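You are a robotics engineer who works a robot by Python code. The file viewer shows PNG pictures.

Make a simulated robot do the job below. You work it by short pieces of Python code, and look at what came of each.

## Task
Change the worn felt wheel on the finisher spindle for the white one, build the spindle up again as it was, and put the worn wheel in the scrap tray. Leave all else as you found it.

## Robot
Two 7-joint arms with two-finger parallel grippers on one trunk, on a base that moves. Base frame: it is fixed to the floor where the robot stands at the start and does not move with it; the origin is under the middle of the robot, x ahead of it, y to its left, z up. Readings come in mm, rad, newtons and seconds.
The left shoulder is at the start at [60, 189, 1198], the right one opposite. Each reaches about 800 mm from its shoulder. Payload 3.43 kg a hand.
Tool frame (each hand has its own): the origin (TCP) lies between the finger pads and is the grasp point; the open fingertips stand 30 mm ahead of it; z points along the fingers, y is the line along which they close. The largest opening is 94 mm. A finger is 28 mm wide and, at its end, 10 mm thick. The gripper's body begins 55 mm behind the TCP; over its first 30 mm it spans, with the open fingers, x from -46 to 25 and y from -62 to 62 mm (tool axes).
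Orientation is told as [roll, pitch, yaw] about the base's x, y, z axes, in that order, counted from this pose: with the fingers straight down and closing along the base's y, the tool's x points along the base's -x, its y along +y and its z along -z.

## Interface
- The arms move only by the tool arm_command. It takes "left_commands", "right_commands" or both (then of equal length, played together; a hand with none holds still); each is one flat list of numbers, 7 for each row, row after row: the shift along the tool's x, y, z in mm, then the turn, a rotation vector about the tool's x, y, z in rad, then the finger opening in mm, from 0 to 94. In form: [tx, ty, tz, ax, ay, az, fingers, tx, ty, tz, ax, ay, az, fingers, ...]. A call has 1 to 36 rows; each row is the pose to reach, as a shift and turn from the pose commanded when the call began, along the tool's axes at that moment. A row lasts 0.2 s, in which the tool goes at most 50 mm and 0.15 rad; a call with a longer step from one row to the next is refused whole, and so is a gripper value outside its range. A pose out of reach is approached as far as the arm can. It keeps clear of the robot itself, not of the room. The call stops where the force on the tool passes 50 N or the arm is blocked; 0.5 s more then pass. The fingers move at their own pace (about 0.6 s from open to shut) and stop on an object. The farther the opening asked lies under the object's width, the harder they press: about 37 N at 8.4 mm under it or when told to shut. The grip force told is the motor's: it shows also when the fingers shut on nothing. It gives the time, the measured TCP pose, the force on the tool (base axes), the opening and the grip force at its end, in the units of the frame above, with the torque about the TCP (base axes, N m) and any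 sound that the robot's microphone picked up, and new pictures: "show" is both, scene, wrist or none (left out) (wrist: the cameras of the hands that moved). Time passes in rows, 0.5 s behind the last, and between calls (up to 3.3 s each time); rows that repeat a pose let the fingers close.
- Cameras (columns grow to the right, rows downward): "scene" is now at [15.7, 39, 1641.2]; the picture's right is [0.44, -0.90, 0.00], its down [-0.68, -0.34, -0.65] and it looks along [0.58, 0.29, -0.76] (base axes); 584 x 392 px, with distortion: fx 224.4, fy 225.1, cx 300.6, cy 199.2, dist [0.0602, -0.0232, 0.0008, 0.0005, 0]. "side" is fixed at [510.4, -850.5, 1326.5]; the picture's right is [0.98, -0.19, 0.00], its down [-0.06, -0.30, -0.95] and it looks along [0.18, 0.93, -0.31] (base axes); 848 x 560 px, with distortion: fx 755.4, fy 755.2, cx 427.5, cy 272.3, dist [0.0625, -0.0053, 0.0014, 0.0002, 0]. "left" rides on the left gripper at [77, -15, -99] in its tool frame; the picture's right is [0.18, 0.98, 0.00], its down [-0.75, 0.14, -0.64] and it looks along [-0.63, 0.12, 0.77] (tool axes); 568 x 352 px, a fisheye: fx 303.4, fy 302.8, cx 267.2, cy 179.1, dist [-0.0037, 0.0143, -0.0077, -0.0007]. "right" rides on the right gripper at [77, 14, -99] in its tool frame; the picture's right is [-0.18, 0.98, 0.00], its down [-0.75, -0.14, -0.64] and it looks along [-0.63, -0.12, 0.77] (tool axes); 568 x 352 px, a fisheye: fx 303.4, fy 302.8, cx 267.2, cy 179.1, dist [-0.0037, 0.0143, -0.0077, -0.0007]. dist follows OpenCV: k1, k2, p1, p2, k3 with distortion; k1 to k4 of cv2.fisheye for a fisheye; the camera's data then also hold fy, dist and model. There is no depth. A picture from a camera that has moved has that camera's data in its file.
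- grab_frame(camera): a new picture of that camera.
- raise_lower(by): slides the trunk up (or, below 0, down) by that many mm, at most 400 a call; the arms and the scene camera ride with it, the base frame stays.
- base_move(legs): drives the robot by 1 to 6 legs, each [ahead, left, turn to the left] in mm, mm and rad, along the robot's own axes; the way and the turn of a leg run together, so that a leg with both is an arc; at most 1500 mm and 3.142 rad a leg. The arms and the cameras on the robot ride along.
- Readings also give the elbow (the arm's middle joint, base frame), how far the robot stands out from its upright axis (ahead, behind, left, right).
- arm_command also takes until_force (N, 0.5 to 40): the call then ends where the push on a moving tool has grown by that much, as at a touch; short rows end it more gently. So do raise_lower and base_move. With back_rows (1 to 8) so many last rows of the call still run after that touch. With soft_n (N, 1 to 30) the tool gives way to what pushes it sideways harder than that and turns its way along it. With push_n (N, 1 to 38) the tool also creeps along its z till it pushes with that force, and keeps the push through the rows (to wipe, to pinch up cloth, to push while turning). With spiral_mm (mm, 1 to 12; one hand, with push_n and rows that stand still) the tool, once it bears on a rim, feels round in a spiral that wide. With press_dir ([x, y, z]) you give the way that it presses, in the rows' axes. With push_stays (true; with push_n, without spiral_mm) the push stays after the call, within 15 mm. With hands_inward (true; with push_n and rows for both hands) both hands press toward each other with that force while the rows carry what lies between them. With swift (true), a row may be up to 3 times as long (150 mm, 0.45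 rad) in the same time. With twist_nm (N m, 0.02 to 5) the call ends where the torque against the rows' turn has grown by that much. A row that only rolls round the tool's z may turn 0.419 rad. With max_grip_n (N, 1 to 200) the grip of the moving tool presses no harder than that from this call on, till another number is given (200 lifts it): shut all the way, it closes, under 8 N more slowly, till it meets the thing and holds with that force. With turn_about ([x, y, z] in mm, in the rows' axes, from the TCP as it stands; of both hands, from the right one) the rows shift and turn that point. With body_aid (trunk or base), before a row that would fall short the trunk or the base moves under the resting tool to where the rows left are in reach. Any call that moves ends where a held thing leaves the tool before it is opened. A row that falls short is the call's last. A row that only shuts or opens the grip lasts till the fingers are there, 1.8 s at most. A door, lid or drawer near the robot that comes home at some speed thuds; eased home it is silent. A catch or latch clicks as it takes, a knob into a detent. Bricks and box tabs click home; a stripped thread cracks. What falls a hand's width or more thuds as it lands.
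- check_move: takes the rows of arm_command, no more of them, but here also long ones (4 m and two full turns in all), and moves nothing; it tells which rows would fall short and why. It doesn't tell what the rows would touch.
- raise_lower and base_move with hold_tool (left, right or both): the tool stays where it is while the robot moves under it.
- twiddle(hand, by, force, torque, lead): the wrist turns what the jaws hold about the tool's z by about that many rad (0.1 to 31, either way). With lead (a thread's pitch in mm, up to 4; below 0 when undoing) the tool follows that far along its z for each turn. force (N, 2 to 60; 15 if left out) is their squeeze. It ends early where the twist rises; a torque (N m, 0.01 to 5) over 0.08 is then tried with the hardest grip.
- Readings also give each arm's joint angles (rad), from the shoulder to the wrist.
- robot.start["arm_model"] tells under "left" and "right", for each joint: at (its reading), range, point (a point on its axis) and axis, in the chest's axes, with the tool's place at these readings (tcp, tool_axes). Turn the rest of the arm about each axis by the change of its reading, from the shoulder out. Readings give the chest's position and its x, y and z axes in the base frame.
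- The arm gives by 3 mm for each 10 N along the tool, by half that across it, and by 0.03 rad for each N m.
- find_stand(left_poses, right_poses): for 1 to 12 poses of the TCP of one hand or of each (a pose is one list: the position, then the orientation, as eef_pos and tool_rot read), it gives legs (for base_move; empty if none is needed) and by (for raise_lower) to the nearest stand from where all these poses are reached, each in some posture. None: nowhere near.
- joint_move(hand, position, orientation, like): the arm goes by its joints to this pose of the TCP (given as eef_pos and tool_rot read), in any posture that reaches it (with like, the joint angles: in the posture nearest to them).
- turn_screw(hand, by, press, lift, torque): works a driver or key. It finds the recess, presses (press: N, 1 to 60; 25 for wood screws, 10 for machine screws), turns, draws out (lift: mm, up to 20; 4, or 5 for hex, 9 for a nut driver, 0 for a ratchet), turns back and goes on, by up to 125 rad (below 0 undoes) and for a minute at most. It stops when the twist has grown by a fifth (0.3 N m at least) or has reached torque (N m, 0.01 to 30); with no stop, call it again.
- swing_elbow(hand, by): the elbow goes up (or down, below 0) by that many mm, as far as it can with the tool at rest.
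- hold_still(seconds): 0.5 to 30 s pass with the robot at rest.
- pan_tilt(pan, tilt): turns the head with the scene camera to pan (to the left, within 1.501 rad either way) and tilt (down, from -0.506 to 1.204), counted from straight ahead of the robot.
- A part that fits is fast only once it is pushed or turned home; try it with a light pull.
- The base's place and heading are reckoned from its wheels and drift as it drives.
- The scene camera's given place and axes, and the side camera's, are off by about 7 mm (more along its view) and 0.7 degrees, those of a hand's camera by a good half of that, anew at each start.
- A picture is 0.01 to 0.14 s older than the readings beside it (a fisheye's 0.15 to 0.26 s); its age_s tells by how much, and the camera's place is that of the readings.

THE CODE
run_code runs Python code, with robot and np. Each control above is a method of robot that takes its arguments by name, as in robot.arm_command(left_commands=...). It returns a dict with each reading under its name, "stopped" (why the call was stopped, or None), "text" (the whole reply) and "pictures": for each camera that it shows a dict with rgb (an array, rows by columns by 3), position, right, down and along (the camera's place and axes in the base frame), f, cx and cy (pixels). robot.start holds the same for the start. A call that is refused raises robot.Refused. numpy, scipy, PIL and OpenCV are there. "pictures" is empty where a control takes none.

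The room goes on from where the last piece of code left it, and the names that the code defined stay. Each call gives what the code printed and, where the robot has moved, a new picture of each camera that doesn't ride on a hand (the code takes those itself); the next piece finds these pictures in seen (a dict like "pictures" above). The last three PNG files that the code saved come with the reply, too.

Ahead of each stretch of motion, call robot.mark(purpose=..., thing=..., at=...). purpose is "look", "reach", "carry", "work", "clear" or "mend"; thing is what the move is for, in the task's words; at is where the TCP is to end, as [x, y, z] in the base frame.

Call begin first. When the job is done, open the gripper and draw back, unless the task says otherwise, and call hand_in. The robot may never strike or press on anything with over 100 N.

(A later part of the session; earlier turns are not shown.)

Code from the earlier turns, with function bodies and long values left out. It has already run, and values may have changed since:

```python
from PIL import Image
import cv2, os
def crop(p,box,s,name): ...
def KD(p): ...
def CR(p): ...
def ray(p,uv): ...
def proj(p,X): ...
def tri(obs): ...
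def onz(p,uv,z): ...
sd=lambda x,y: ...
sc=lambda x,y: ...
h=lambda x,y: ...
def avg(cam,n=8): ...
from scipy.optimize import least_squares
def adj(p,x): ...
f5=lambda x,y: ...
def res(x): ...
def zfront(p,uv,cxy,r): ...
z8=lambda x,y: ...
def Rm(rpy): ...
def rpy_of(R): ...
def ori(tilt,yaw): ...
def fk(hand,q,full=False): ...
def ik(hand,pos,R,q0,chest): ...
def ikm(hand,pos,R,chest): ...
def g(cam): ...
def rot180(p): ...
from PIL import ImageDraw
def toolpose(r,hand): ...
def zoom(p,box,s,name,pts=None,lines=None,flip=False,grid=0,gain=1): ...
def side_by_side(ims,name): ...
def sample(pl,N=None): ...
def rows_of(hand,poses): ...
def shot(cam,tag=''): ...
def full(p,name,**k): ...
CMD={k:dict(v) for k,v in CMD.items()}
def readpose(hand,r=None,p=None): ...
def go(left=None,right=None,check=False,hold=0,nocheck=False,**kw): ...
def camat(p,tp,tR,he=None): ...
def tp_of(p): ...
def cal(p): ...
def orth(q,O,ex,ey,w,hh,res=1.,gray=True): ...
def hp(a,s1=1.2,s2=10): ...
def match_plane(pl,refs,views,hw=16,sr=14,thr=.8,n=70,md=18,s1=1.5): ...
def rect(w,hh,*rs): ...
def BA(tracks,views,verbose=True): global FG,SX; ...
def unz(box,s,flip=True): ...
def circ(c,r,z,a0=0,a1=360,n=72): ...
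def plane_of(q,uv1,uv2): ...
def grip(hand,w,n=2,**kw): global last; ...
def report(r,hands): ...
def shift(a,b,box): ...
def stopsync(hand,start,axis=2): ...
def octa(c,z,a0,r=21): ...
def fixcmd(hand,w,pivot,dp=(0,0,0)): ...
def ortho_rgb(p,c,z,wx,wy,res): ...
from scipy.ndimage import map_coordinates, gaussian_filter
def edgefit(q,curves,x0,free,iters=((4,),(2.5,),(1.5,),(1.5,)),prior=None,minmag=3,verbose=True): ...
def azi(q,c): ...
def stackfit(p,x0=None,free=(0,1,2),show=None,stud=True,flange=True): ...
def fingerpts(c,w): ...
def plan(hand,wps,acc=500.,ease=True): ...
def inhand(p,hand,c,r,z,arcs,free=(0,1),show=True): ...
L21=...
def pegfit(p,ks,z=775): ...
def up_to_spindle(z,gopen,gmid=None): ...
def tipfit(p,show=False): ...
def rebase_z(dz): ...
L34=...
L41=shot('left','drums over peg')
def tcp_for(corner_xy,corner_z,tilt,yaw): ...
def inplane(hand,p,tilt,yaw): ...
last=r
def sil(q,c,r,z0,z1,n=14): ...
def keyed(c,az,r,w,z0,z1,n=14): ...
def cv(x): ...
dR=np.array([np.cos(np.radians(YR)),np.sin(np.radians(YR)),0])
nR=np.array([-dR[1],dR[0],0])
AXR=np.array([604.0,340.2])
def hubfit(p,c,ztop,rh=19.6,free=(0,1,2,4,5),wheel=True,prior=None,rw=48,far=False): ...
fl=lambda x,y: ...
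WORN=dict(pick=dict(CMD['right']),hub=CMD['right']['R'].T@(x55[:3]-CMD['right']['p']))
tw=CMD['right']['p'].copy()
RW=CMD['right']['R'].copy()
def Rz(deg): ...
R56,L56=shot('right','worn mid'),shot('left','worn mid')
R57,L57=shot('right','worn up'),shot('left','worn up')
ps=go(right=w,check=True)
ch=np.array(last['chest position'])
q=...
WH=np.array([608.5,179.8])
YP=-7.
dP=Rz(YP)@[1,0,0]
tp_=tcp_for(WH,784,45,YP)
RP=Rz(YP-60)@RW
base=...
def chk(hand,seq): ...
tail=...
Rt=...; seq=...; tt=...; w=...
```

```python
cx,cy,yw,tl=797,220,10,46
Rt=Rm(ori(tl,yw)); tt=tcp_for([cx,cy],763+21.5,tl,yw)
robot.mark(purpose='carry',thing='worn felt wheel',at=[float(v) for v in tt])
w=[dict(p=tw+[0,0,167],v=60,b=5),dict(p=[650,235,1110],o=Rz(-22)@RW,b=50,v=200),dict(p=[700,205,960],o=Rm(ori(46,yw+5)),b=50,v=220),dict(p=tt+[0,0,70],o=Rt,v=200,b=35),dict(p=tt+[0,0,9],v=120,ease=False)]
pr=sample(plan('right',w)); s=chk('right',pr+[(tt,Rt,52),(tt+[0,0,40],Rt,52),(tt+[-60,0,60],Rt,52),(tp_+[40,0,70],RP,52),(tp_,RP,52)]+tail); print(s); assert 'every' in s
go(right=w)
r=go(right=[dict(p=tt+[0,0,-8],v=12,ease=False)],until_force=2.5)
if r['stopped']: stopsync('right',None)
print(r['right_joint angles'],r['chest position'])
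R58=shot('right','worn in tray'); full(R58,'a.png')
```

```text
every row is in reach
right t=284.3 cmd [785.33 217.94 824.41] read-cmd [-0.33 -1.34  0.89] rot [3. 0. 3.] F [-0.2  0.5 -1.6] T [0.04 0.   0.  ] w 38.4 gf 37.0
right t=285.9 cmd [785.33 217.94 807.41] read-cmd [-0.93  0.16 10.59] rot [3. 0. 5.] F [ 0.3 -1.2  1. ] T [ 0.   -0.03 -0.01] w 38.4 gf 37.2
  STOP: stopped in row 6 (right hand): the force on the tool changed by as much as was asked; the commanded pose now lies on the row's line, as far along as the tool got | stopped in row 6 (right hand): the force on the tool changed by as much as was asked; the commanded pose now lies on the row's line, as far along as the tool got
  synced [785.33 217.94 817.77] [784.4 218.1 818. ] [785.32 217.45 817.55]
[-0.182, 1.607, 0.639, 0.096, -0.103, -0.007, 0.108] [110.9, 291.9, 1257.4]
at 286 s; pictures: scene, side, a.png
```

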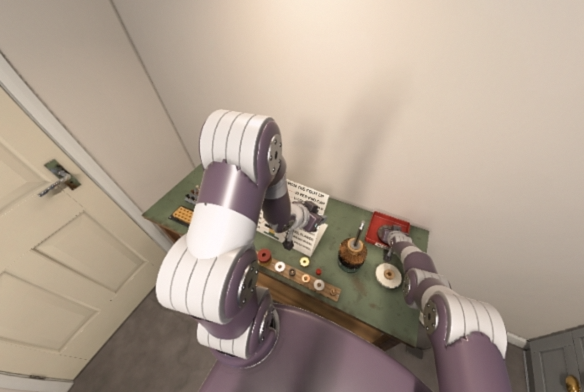

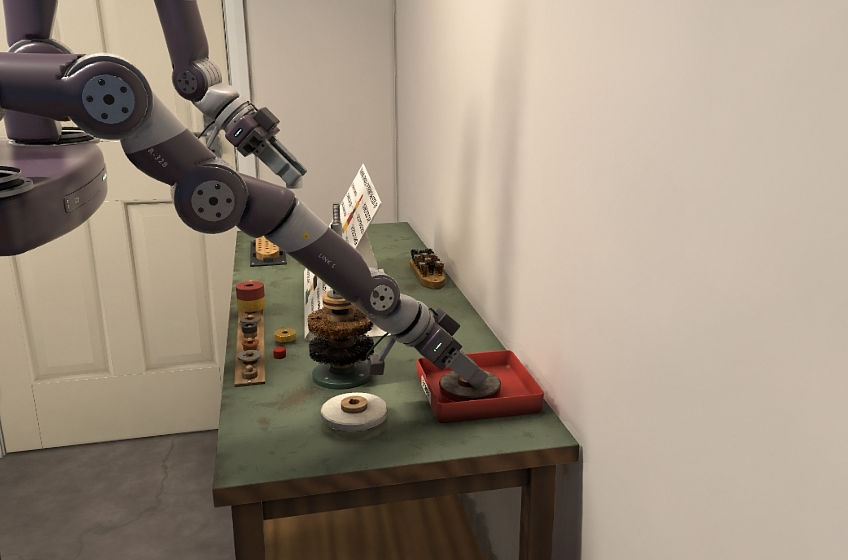

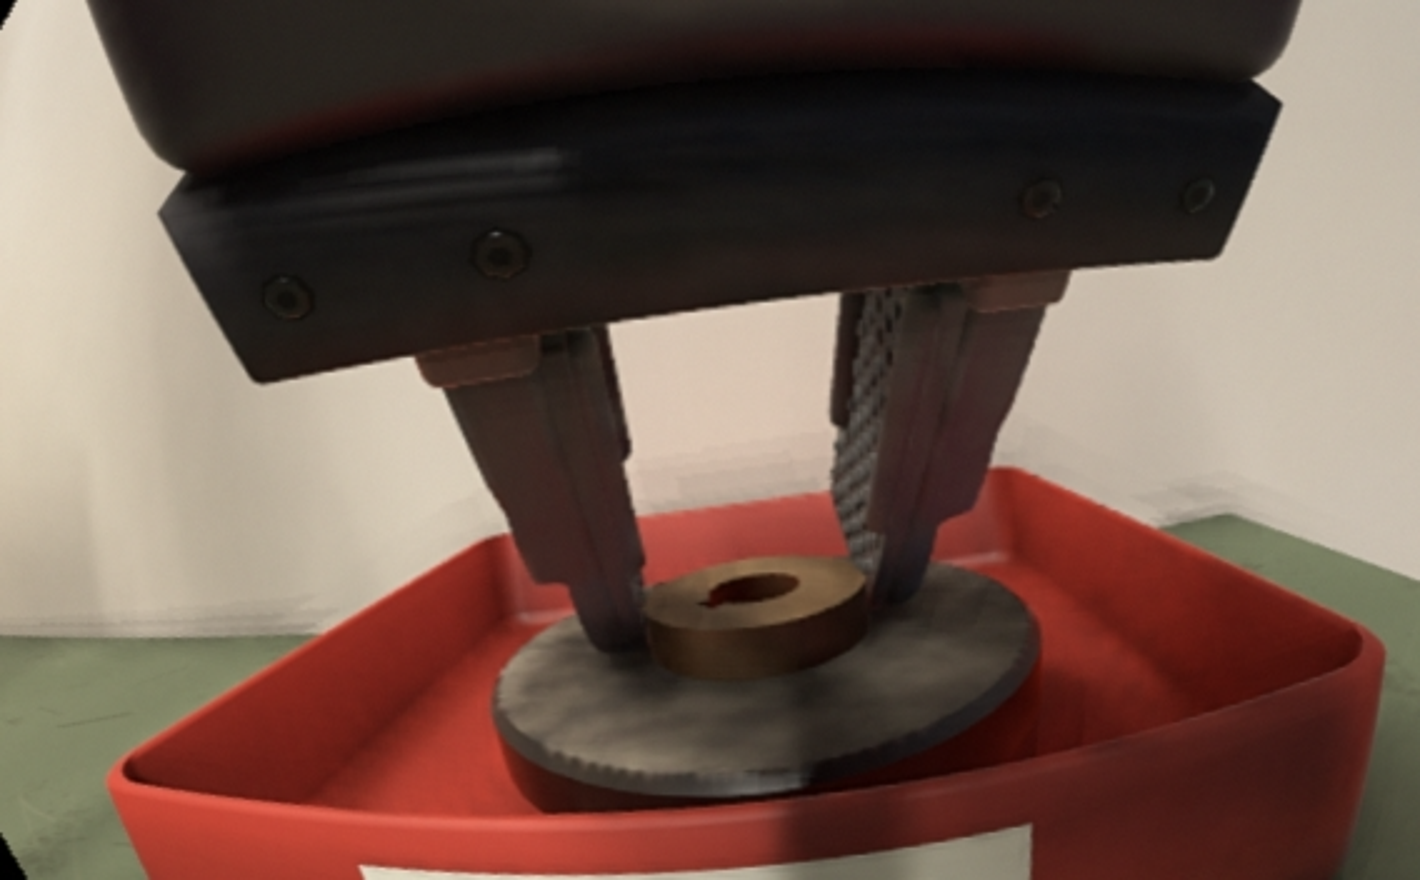

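```python
robot.mark(purpose='clear',thing='worn felt wheel',at=[float(v) for v in tt+[-30,0,50]])
grip('right',54,n=1)
p0=CMD['right']['p'].copy(); tp_=tcp_for(WH+2*dP[:2],784,45,YP); RP=Rm(ori(45,YP))
w=[dict(p=p0+[-4,-1,22],v=100,b=10),dict(p=p0+[-50,-9,52],v=200,b=25),dict(p=tp_+[40,0,62],o=Rm(ori(45,0)),b=25),dict(p=tp_-12*dP+[0,0,45],o=RP,g=56,v=150)]
pr=sample(plan('right',w)); s=chk('right',pr+[(tp_,RP,52)]+tail); print(s); assert 'every' in s
robot.mark(purpose='reach',thing='white felt wheel',at=[float(v) for v in tp_])
r=go(right=w); print(r['right_joint angles'])
R59=shot('right','white pre'); full(R59,'a.png')
```

```text
right t=286.6 cmd [785.33 217.94 817.77] read-cmd [-1.13 -0.24  0.33] rot [1. 0. 4.] F [0.4 0.  0. ] T [0.   0.02 0.02] w 53.4 gf 0.1
every row is in reach
right t=289.2 cmd [587.35 182.4  860.11] read-cmd [-0.45  0.1   1.59] rot [ 1. -2.  1.] F [-0.1  0.2 -0.7] T [-0.01  0.   -0.01] w 55.5 gf 0.1
[-0.339, 0.639, 1.616, 0.658, 0.602, -0.592, -0.18]
at 289 s; pictures: scene, side, a.png
```

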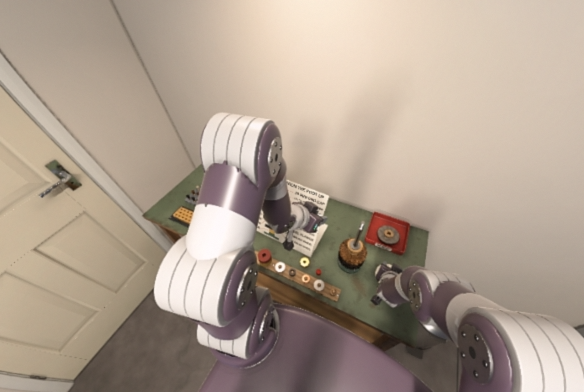

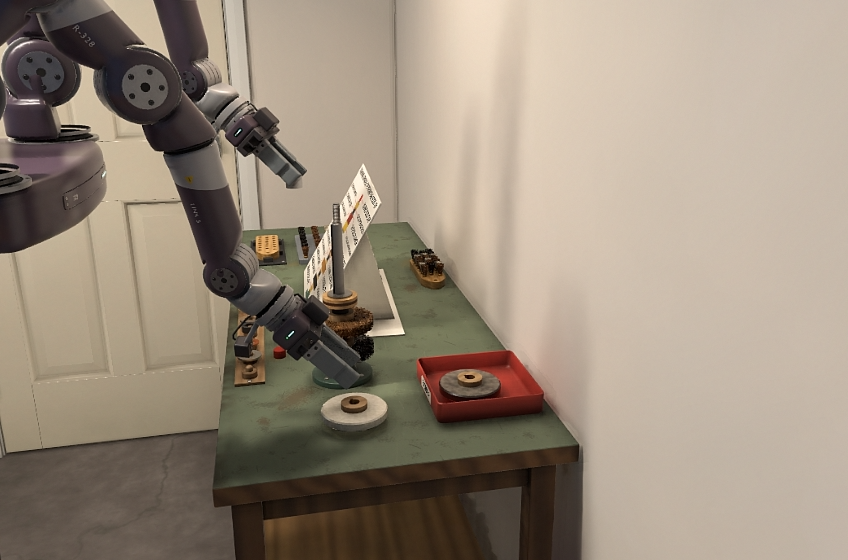

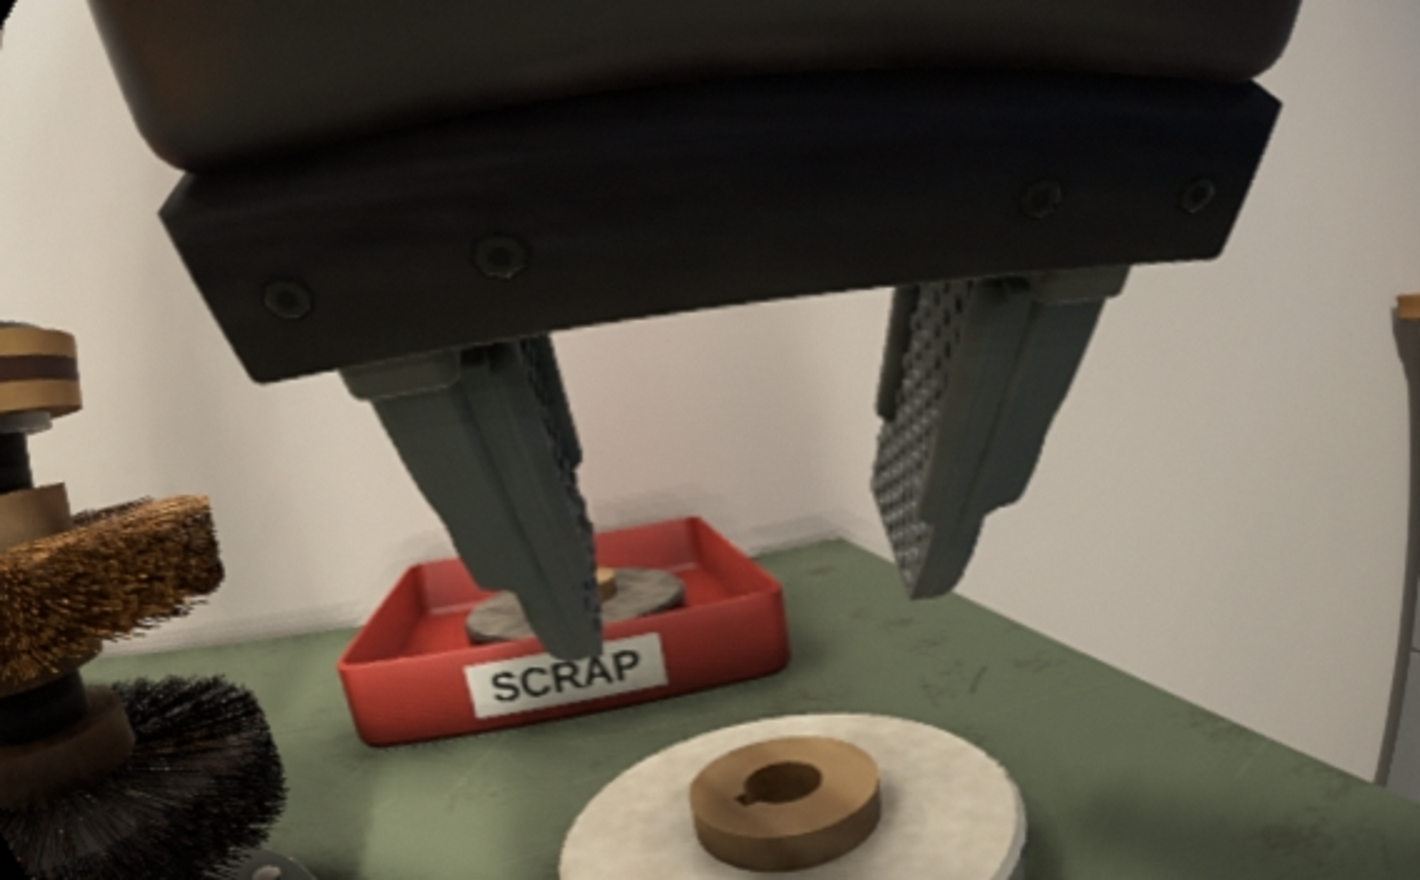

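```python
x59,ln=hubfit(R59,WH,792,rh=19.5,wheel=False,free=(0,1,2,4),far=True)
x57,ln7=hubfit(R57,AXR-3*dR[:2],942+160,rh=19.5,wheel=False,free=(0,1,2,4),far=False)
print('worn in hand',CMD['right']['R'].T@np.zeros(3),R57['cmd']['right']['R'].T@(x57[:3]-R57['cmd']['right']['p']))
def hubortho(p,x,yaw,res=.05,n=600):
    d=Rz(yaw)@[1,0,0]; nn=Rz(yaw)@[0,1,0]
    return Image.fromarray(orth(cal(p),np.array(x[:3])+n*res/2*(d+nn),-nn,-d,n,n,res,gray=False))
def keymark(im,rel,res=.05,n=600):
    d=ImageDraw.Draw(im); u=np.array([np.cos(np.radians(rel)),np.sin(np.radians(rel))]); v=np.array([-u[1],u[0]]); T=lambda P_:(n/2-P_[1]/res,n/2-P_[0]/res)
    d.line([T(7.9*u+2.3*v),T(10.6*u+2.3*v),T(10.6*u-2.3*v),T(7.9*u-2.3*v)],fill=(0,255,255)); d.line([T(8.2*np.array([np.cos(a),np.sin(a)])) for a in np.linspace(0,6.29,60)],fill=(0,255,255)); return im
side_by_side([keymark(hubortho(R59,x59,YP),120),keymark(hubortho(R57,x57,60),120)],'a.png')
zoom(R59,(190,0,310,75),10,'b.png',flip=True,lines=ln)
```

```text
fit [604.89 179.22 792.61  19.5    8.64  48.  ] n 84 / 90 mad 0.13
  fit [ 601.37  336.34 1102.2    19.5     8.53   48.  ] n 77 / 84 mad 0.23
worn in hand [0. 0. 0.] [ 9.87  0.47 19.96]
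at 289 s; pictures: a.png, b.png
```

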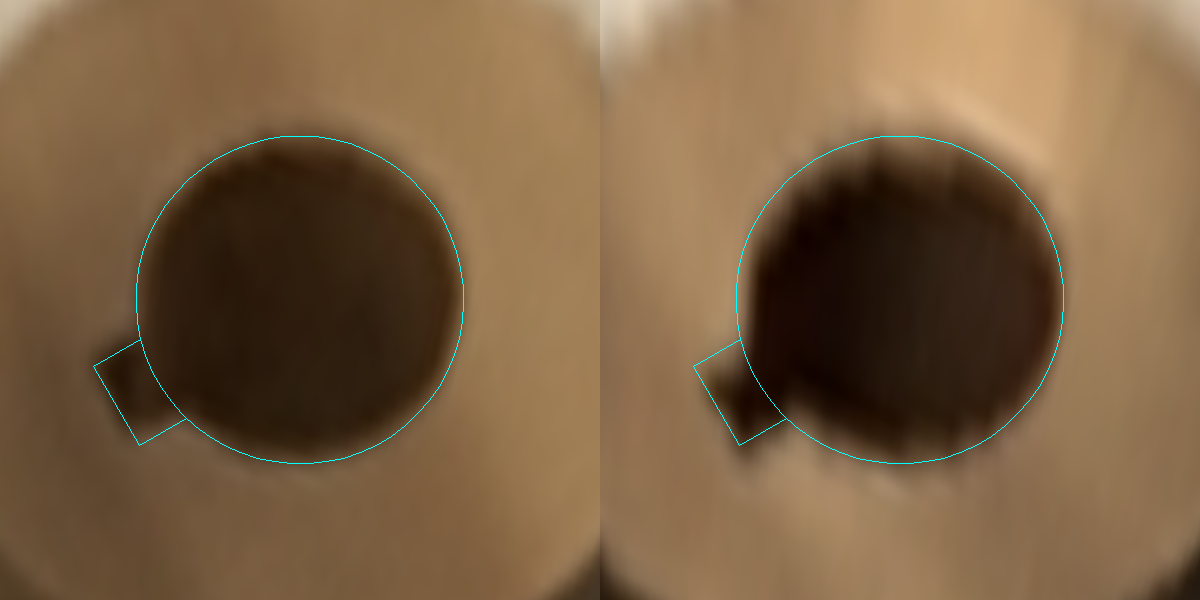

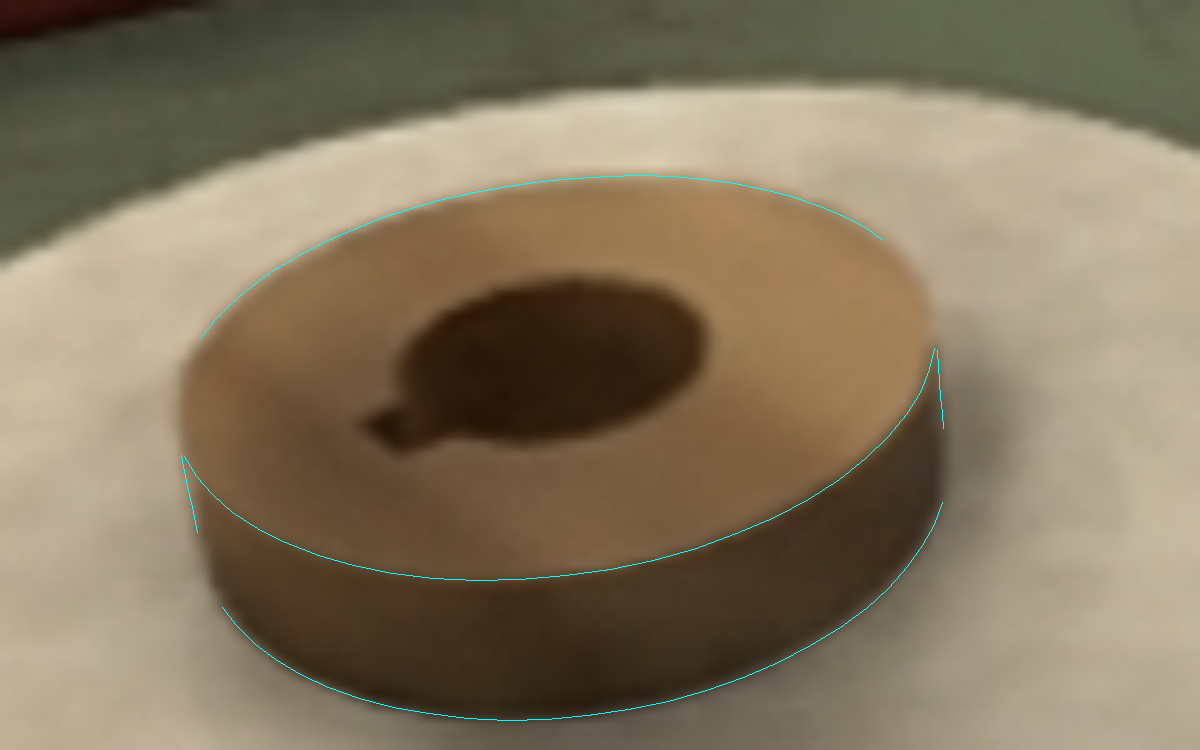

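```python
def keyway_fit(p,c,z,az0,show=None,rb=8.2):
    # render a blurred mask of bore+keyway and fit it to the grey values
    q=cal(p); gr=cv2.cvtColor(p['rgb'],cv2.COLOR_RGB2GRAY).astype(float)
    uv=proj(q,circ(c,14,z)); x0,y0=np.floor(uv.min(0)).astype(int); x1,y1=np.ceil(uv.max(0)).astype(int)+1; ss=4
    gx,gy=np.meshgrid((np.arange((x1-x0)*ss)+.5)/ss-.5+x0,(np.arange((y1-y0)*ss)+.5)/ss-.5+y0)
    K,D=KD(q); n=cv2.fisheye.undistortPoints(np.stack([gx,gy],-1).reshape(-1,1,2),K,D)[:,0]; d=np.c_[n,np.ones(len(n))]@CR(q)
    XY=(q['position'][:2]+d[:,:2]*((z-q['position'][2])/d[:,2])[:,None]).reshape(*gx.shape,2)
    ds=lambda A:A.reshape(y1-y0,ss,x1-x0,ss).mean((1,3)); Rr=ds(np.linalg.norm(XY-c,axis=2)); m=Rr<13.3; Xm,Ym=ds(XY[...,0]-c[0]),ds(XY[...,1]-c[1]); I=gr[y0:y1,x0:x1]
    def mask(v):
        Pq=XY-v[:2]; u=np.array([np.cos(np.radians(v[2])),np.sin(np.radians(v[2]))]); a=Pq@u; b=Pq@[-u[1],u[0]]
        sdf=np.minimum(np.linalg.norm(Pq,axis=2)-v[3],np.maximum(np.maximum(a-v[4],-a),np.abs(b)-v[5]/2))
        return ds(gaussian_filter(1/(1+np.exp(np.clip(sdf/.08,-30,30))),ss*abs(v[6])))
    def f(v):
        M=mask(v); B=np.stack([np.ones_like(M),Xm,Ym,Xm*Ym,Xm**2,Ym**2],-1); A=np.concatenate([B*(1-M)[...,None],B[...,:3]*M[...,None]],-1)[m]
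        return A@np.linalg.lstsq(A,I[m],rcond=None)[0]-I[m]
    s=least_squares(f,[*c,az0,rb,10.6,4.5,.7],diff_step=None,x_scale=[.1,.1,1,.1,.1,.1,.1],loss='soft_l1',f_scale=5); print('  keyway',s.x,'rms',round(np.sqrt(np.mean(s.fun**2)),1)); return s.x
keyway_fit(R59,x59[:2],x59[2],112); keyway_fit(R57,x57[:2],x57[2],183)
x58,_=hubfit(R58,np.array([793,219.]),796,rh=19.5,wheel=False,free=(0,1,2,4)); k=keyway_fit(R58,x58[:2],x58[2],133); print('->',k[2]+50)
print('washer'); keyway_fit(L21,np.array([448.5,475.5]),820,180)
print('drum'); keyway_fit(L41,np.array([441.85,670.58]),839.3,180)
print('flange'); keyway_fit(L34,np.array([443.8,598.2]),794.8,180)
```

```text
keyway [604.96 179.21 109.88   8.    10.81   4.19   0.64] rms 4.1
  keyway [601.59 336.11 182.47   7.92  10.89   3.81   0.66] rms 6.9
  fit [791.2  219.45 797.19  19.5    8.53  48.  ] n 78 / 84 mad 0.53
  keyway [791.   219.27 132.66   7.88  10.59   3.7    0.7 ] rms 5.0
-> 182.6638406916212
washer
  keyway [449.03 475.3  179.19   7.75  11.82   5.2    0.32] rms 11.9
drum
  keyway [442.3  670.74 181.57   8.2   10.66   4.42   0.89] rms 3.1
flange
  keyway [443.44 597.92 181.44   8.14  10.52   4.24   0.93] rms 11.9
at 289 s; pictures: none, as the robot has not moved
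```

```python
YP=-12.1; dP=Rz(YP)@[1,0,0]; RP=Rm(ori(45,YP))
tp_=tcp_for(np.array([606.0,179.25])+3.6*dP[:2],788,45,YP)
go(right=[dict(p=tp_+[0,0,16],o=RP,v=90,b=8),dict(p=tp_,g=52,v=70,ease=False)])
r=go(right=[dict(p=tp_+[0,0,-9],v=9,ease=False)],until_force=1.5)
assert r['stopped']; stopsync('right',None)
R60=shot('right','white touch'); c=CMD['right']
x60,ln=hubfit(R60,np.array([606.0,179.25]),793,rh=19.5,wheel=False,free=(0,1,2,4))
print('in hand',c['R'].T@(x60[:3]-c['p']),'worn',WORN['hub']); keyway_fit(R60,x60[:2],x60[2],110)
zoom(R60,(140,0,390,180),5,'a.png',flip=True,gain=1.2,lines=ln)
```

```text
right t=290.4 cmd [598.46 180.87 819.11] read-cmd [-1.36  0.23  0.19] rot [-4.  0. -2.] F [ 0.3  0.5 -0.1] T [-0.03 -0.01 -0.03] w 51.5 gf 0.0
right t=292.0 cmd [598.46 180.87 810.11] read-cmd [ 0.34 -1.87  3.29] rot [-2. -0. -1.] F [-0.6  0.2  0.3] T [-0.04 -0.04  0.05] w 51.5 gf 0.0
  STOP: stopped in row 5 (right hand): the force on the tool changed by as much as was asked; the commanded pose now lies on the row's line, as far along as the tool got | stopped in row 5 (right hand): the force on the tool changed by as much as was asked; the commanded pose now lies on the row's line, as far along as the tool got
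  synced [598.46 180.87 813.63] [598.8 179.  813.4] [598.52 180.42 813.86]
  fit [605.23 180.84 791.99  19.5    8.73  48.  ] n 80 / 84 mad 0.15
in hand [10.62  1.39 19.99] worn [ 9.5   0.4  20.52]
  keyway [605.16 180.75 109.95   7.94  10.9    3.5    0.7 ] rms 5.8
at 292 s; pictures: scene, side, a.png
```

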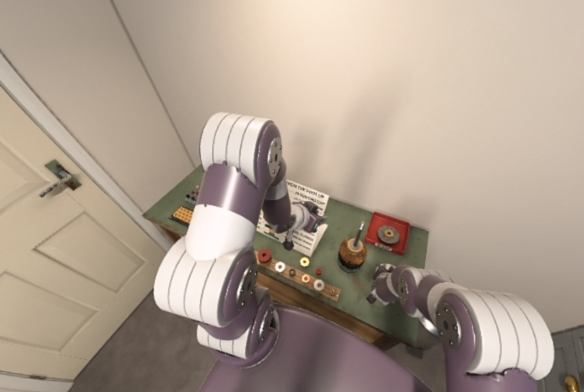

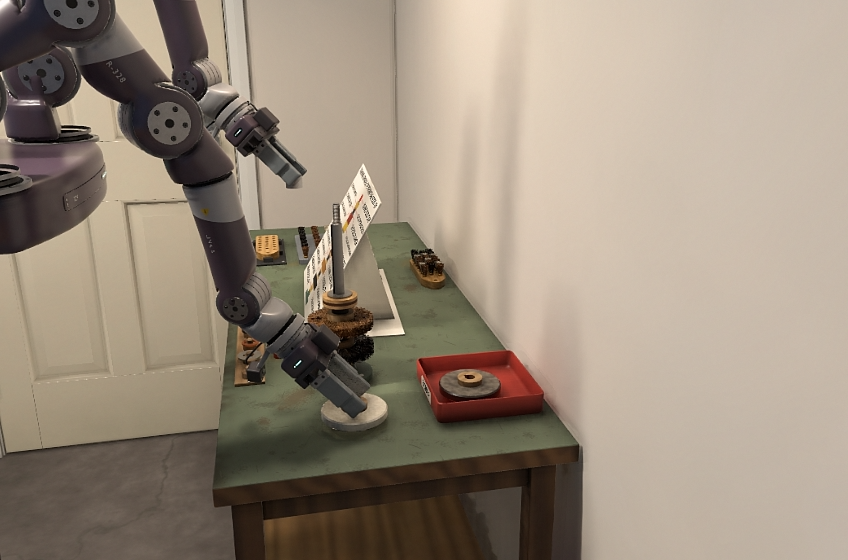

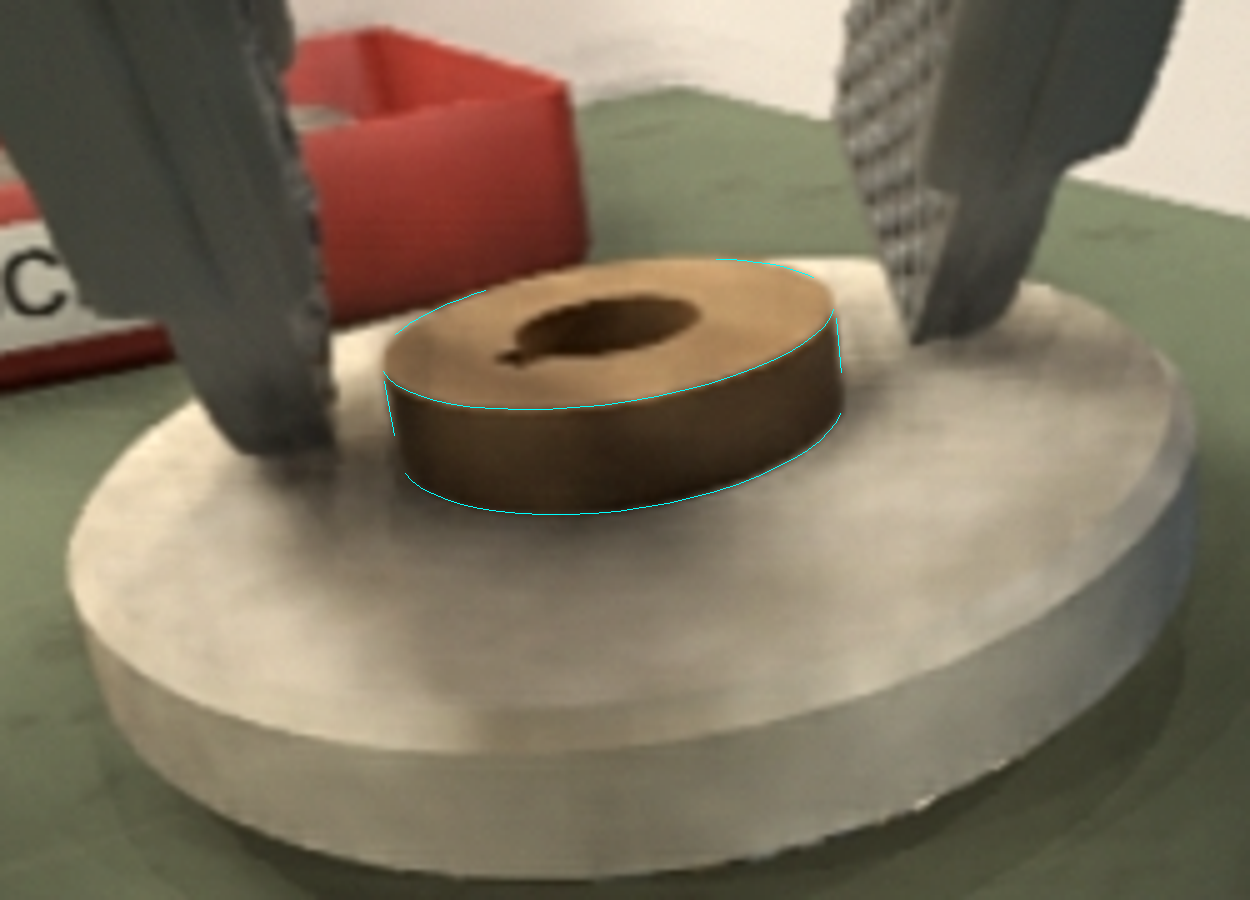

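```python
grip('right',28)
R61=shot('right','white grip'); p0=CMD['right']['p'].copy()
robot.mark(purpose='carry',thing='white felt wheel',at=[float(v) for v in tw])
w=[dict(p=p0+[0,0,12],v=60),dict(p=p0+[0,0,50],v=160,b=15),dict(p=p0+[0,15,180],o=Rz(-25)@RW,b=40,v=220),dict(p=[598,235,1135],o=RW,b=45,v=220),dict(p=tw+[0,0,170],v=150,b=7),dict(p=tw+[0,0,160],v=50)]
pr=sample(plan('right',w)); s=chk('right',pr+[(tw+[0,0,80],RW,28),(tw,RW,28)]); print(s); assert 'every' in s
r=go(right=w); print(r['right_joint angles'])
R62,L62=shot('right','white over'),shot('left','white over')
c=CMD['right']
x62,ln=hubfit(R62,AXR-4*dR[:2],1102,rh=19.5,wheel=False,free=(0,1,2,4)); print('worn',x57); keyway_fit(R62,x62[:2],x62[2],182)
side_by_side([zoom(p,(140,0,390,180),3,None,flip=True,gain=1.2) for p in(R57,R62)],'a.png')
side_by_side([zoom(p,(50,50,190,190),5.4,None,flip=True) for p in(L57,L62)],'b.png')
```

```text
right t=292.7 cmd [598.46 180.87 813.63] read-cmd [ 0.34 -1.87 -0.13] rot [-2.  1.  0.] F [ 0.9  0.  -0.1] T [-0.02  0.03  0.03] w 38.4 gf 37.0
every row is in reach
right t=297.5 cmd [ 598.09  329.97 1123.29] read-cmd [-0.89 -1.17  1.01] rot [-6.  1.  0.] F [ 0.8  1.2 -0.2] T [-0.03 -0.03  0.04] w 38.6 gf 37.2
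[-0.278, 0.211, 0.799, 1.534, -1.517, -0.508, 0.906]
  fit [ 601.06  335.39 1101.71   19.5     8.59   48.  ] n 82 / 84 mad 0.17
worn [ 601.37  336.34 1102.2    19.5     8.53   48.  ]
  keyway [601.35 335.41 182.67   8.01  10.8    4.03   0.71] rms 6.1
at 298 s; pictures: scene, side, a.png, b.png
```

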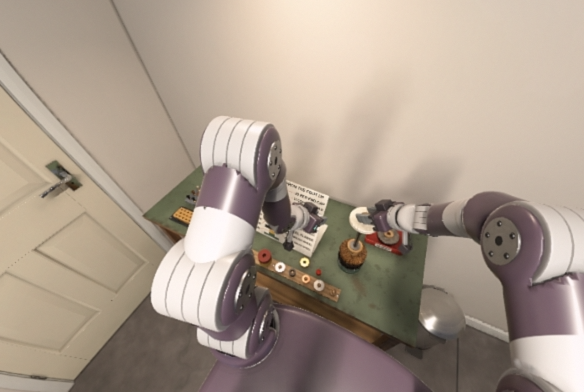

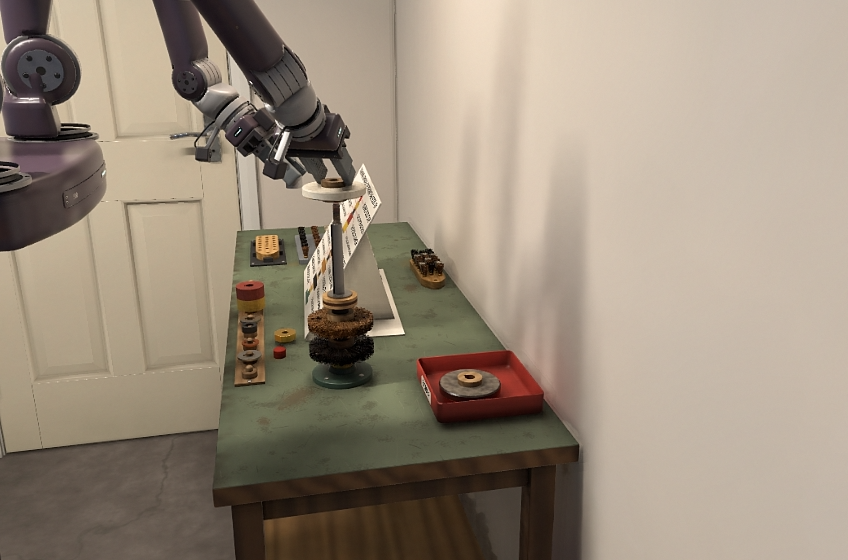

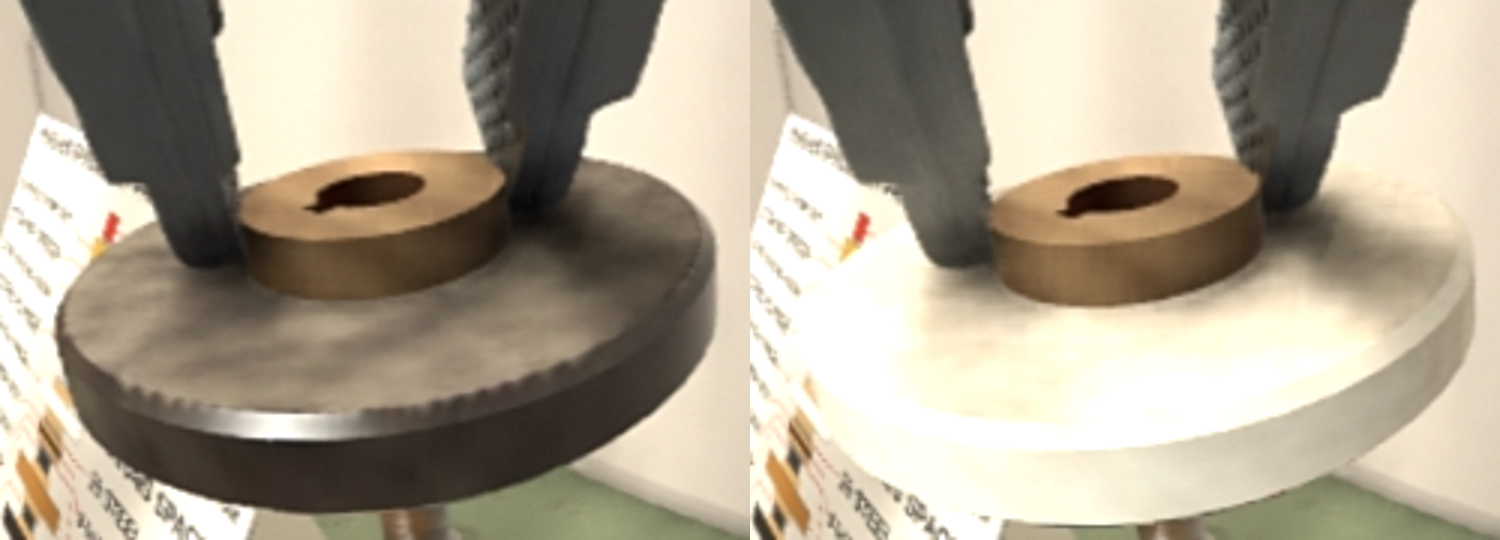

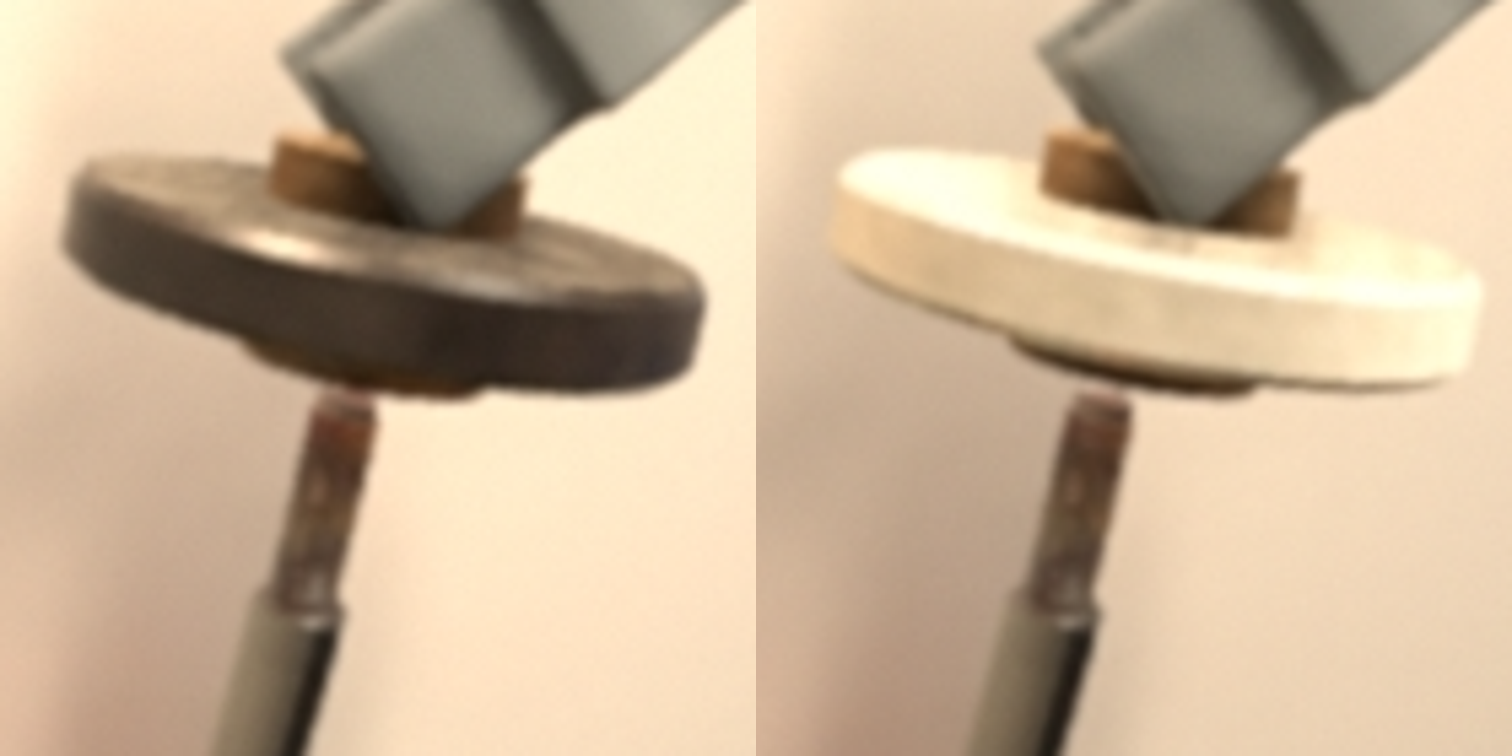

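```python
def bearing(p,c,r,z0,z1,sr=4,label=''):
    q=cal(p); v=np.array(c)-q['position'][:2]; v/=np.linalg.norm(v); nn=np.array([-v[1],v[0]])
    x,ln=edgefit(q,lambda x:sil(q,np.array(c)+x[0]*nn,x[1],z0,z1,10),[0,r],(0,1),iters=((sr,),(2,),(1.5,)),verbose=False,minmag=1.5)
    print(label,'offset',round(x[0],2),'along',nn,'r',round(x[1],2)); return x[0],nn,ln
S62=shot('side'); ims=[]
for nm,R_i,L_i in(('worn',R57,L57),('white',R62,L62)):
    print(nm)
    a1,n1,l1=bearing(L_i,AXR,5.6,1040,1058,label=' L stud'); a2,n2,l2=bearing(L_i,AXR,19.5,1096.5,1101.5,sr=6,label=' L hub'); a3,_,l3=bearing(L_i,AXR,49,1085,1090,sr=6,label=' L disc')
    b1,m1,k1=bearing(R_i,AXR,5.6,1033,1036,sr=7,label=' R stud'); b2,m2,k2=bearing(R_i,AXR,20.1,1093.5,1099.5,label=' R hub')
    ims.append(zoom(R_i,(205,0,275,30),10,None,flip=True,lines=k1))
side_by_side(ims,'a.png')
_,_,s1=bearing(S62,AXR,7.6,975,1020,label='S shaft'); _,_,s2=bearing(S62,AXR,49.5,1084,1091,label='S disc'); _,_,s3=bearing(S62,AXR,5.6,1040,1058,label='S stud')
zoom(S62,(290,165,380,260),10,'b.png',lines=s1+s2+s3)
```

```text
worn
 L stud offset -1.0 along [0.64 0.77] r 5.27
 L hub offset -1.81 along [0.64 0.77] r 19.3
 L disc offset -2.11 along [0.64 0.77] r 49.01
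 R stud offset 0.03 along [-0.82  0.58] r 5.32
 R hub offset -0.45 along [-0.82  0.58] r 19.93
white
 L stud offset -0.92 along [0.64 0.77] r 5.21
 L hub offset -4.25 along [0.64 0.77] r 19.46
 L disc offset -4.51 along [0.64 0.77] r 49.53
 R stud offset -944.61 along [-0.82  0.58] r -938.78
 R hub offset -0.48 along [-0.82  0.58] r 20.44
S shaft offset 1.37 along [-1.    0.07] r 8.96
S disc offset -1.46 along [-1.    0.07] r 53.71
S stud offset 0.1 along [-1.    0.07] r 5.5
at 298 s; pictures: a.png, b.png
```

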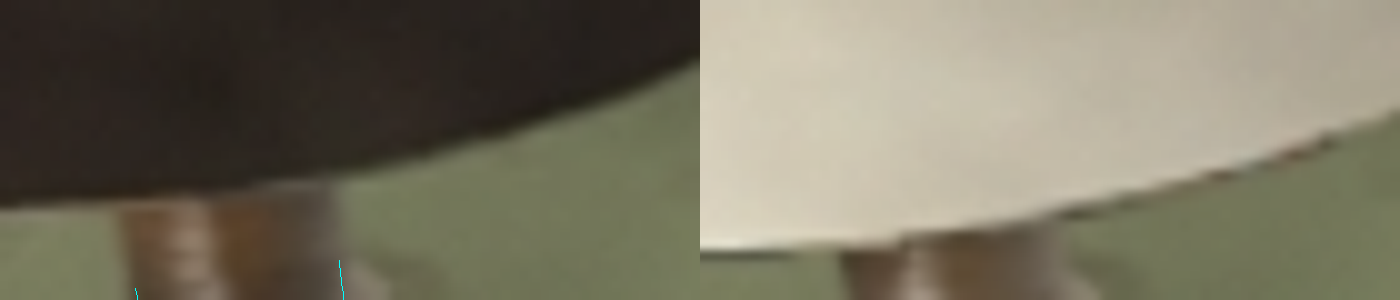

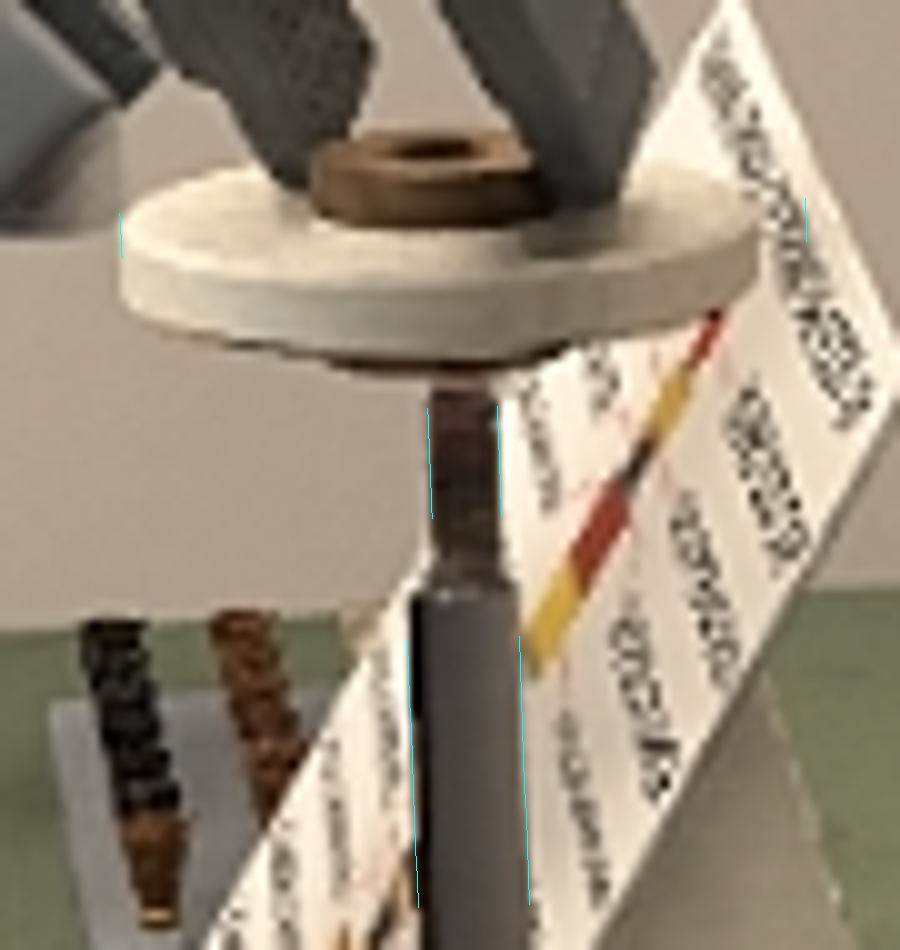

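```python
ti=tw+[2.2,1.9,0]
robot.mark(purpose='carry',thing='white felt wheel',at=[float(v) for v in ti])
r=go(right=[dict(p=ti+[0,0,157],v=15),dict(p=ti+[0,0,121],v=25)],until_force=4)
if r['stopped']: stopsync('right',None)
R63,L63=shot('right','white on stud'),shot('left','white on stud')
dz=CMD['right']['p'][2]-tw[2]
a1,n1,l1=bearing(L63,AXR,7.6,975,1010,label=' L shaft'); a2,n2,l2=bearing(L63,AXR,19.5,936.5+dz,941+dz,sr=4,label=' L hub'); a3,_,l3=bearing(L63,AXR,49,925+dz,930+dz,sr=4,label=' L disc')
a1,n1,_=bearing(L56,AXR,7.6,975,1000,label=' worn L shaft'); bearing(L56,AXR,49,925+105,930+105,sr=4,label=' worn L disc')
side_by_side([zoom(R63,(160,30,370,180),4,None,flip=True,gain=1.1),zoom(L63,(40,10,190,160),4.5,None,flip=True,lines=l1+l2+l3)],'a.png')
```

```text
right t=299.9 cmd [ 600.29  331.87 1084.29] read-cmd [-0.49 -2.07  0.61] rot [-6.  1.  0.] F [-0.2  0.  -0.7] T [-0.03 -0.01 -0.02] w 38.6 gf 37.5
 L shaft offset -1.19 along [0.64 0.77] r 7.55
 L hub offset -1.56 along [0.64 0.77] r 19.52
 L disc offset -1.81 along [0.64 0.77] r 49.32
 worn L shaft offset -1.05 along [0.64 0.77] r 7.57
 worn L disc offset -1.46 along [0.64 0.77] r 49.27
at 300 s; pictures: scene, side, a.png
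```

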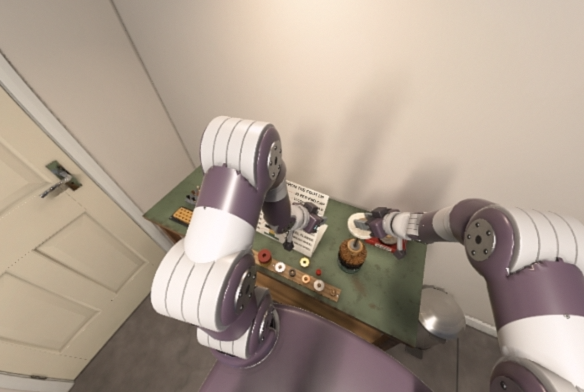

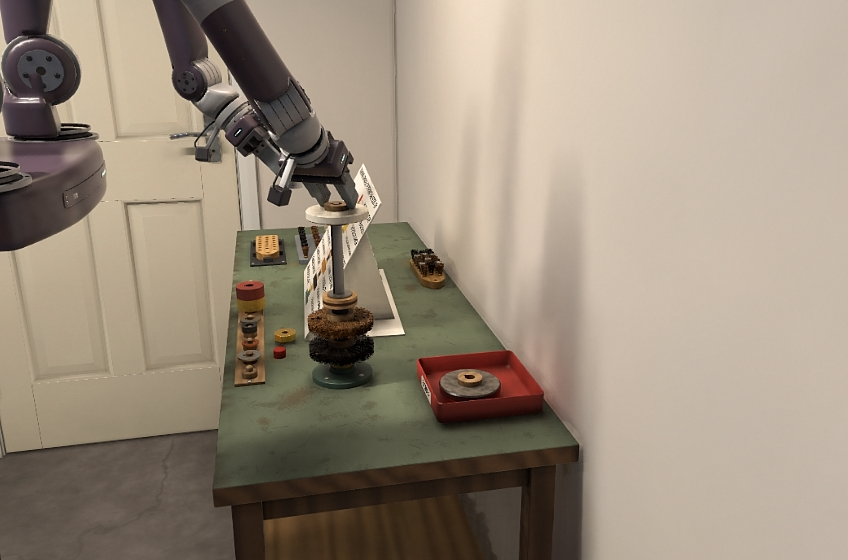

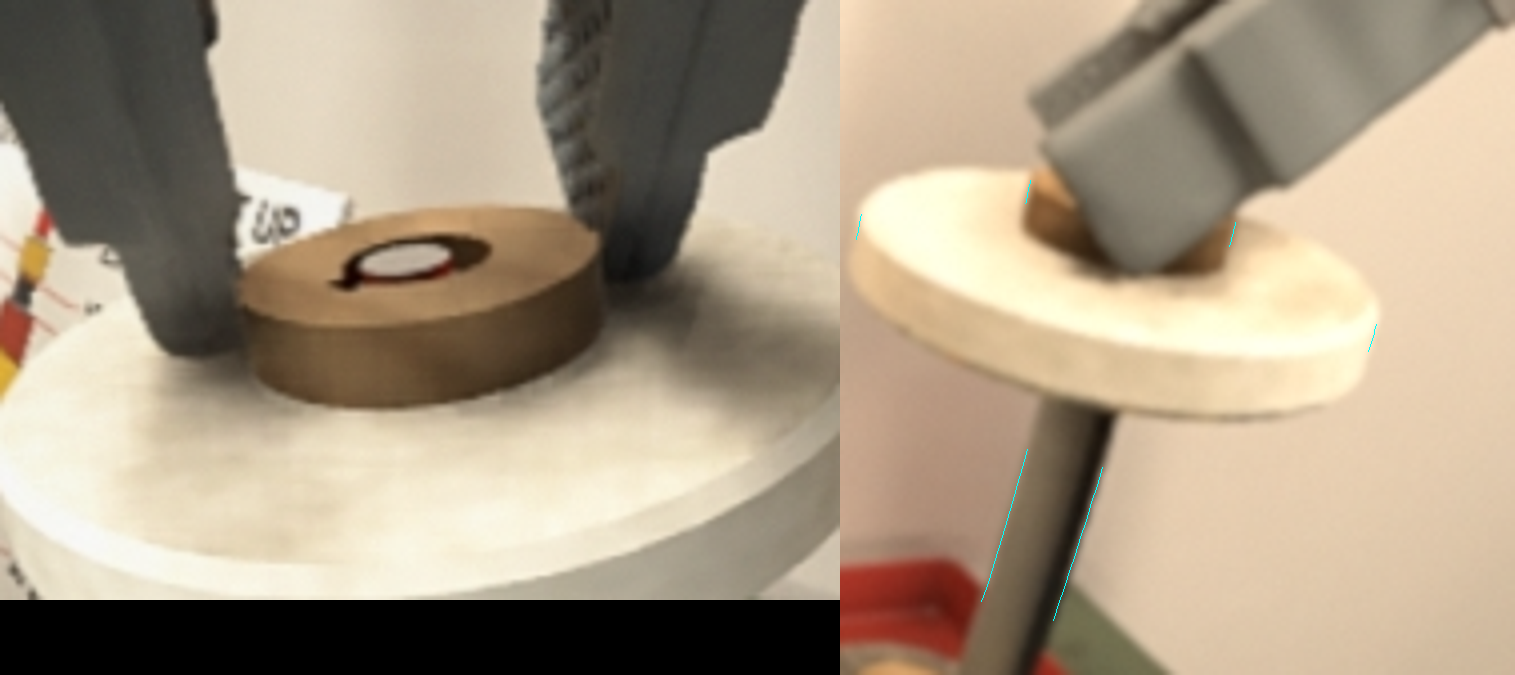

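```python
x63,ln=hubfit(R63,AXR-2*dR[:2],942+121,rh=19.5,wheel=False,free=(0,1,2,4))
q=cal(R63); a=azi(q,x63[:2])
xs,ls=edgefit(q,lambda x:[circ(x63[:2]+x[0]*nR[:2],x[1],x[2],0,360,40)],[1.5,5,x63[2]+.3],(0,1,2),iters=((2,),(1.5,),(1.2,)))
x56,_=hubfit(R56,AXR-3*dR[:2],942+105,rh=19.5,wheel=False,free=(0,1,2,4)); o,n_,l5=bearing(R56,x56[:2],5.5,1050,1061,label='worn: stud from hub')
side_by_side([zoom(R63,(235,90,300,130),11,None,flip=True,lines=ls),zoom(R56,(235,90,300,160),9,None,flip=True,lines=l5)],'a.png')
```

```text
fit [ 603.12  337.13 1062.8    19.5     8.57   48.  ] n 81 / 84 mad 0.2
  fit [   1.16    4.82 1062.88] n 40 / 40 mad 0.14
  fit [ 601.41  336.44 1047.22   19.5     8.55   48.  ] n 77 / 84 mad 0.22
worn: stud from hub offset -0.45 along [-0.82  0.58] r 5.19
at 300 s; pictures: a.png
```

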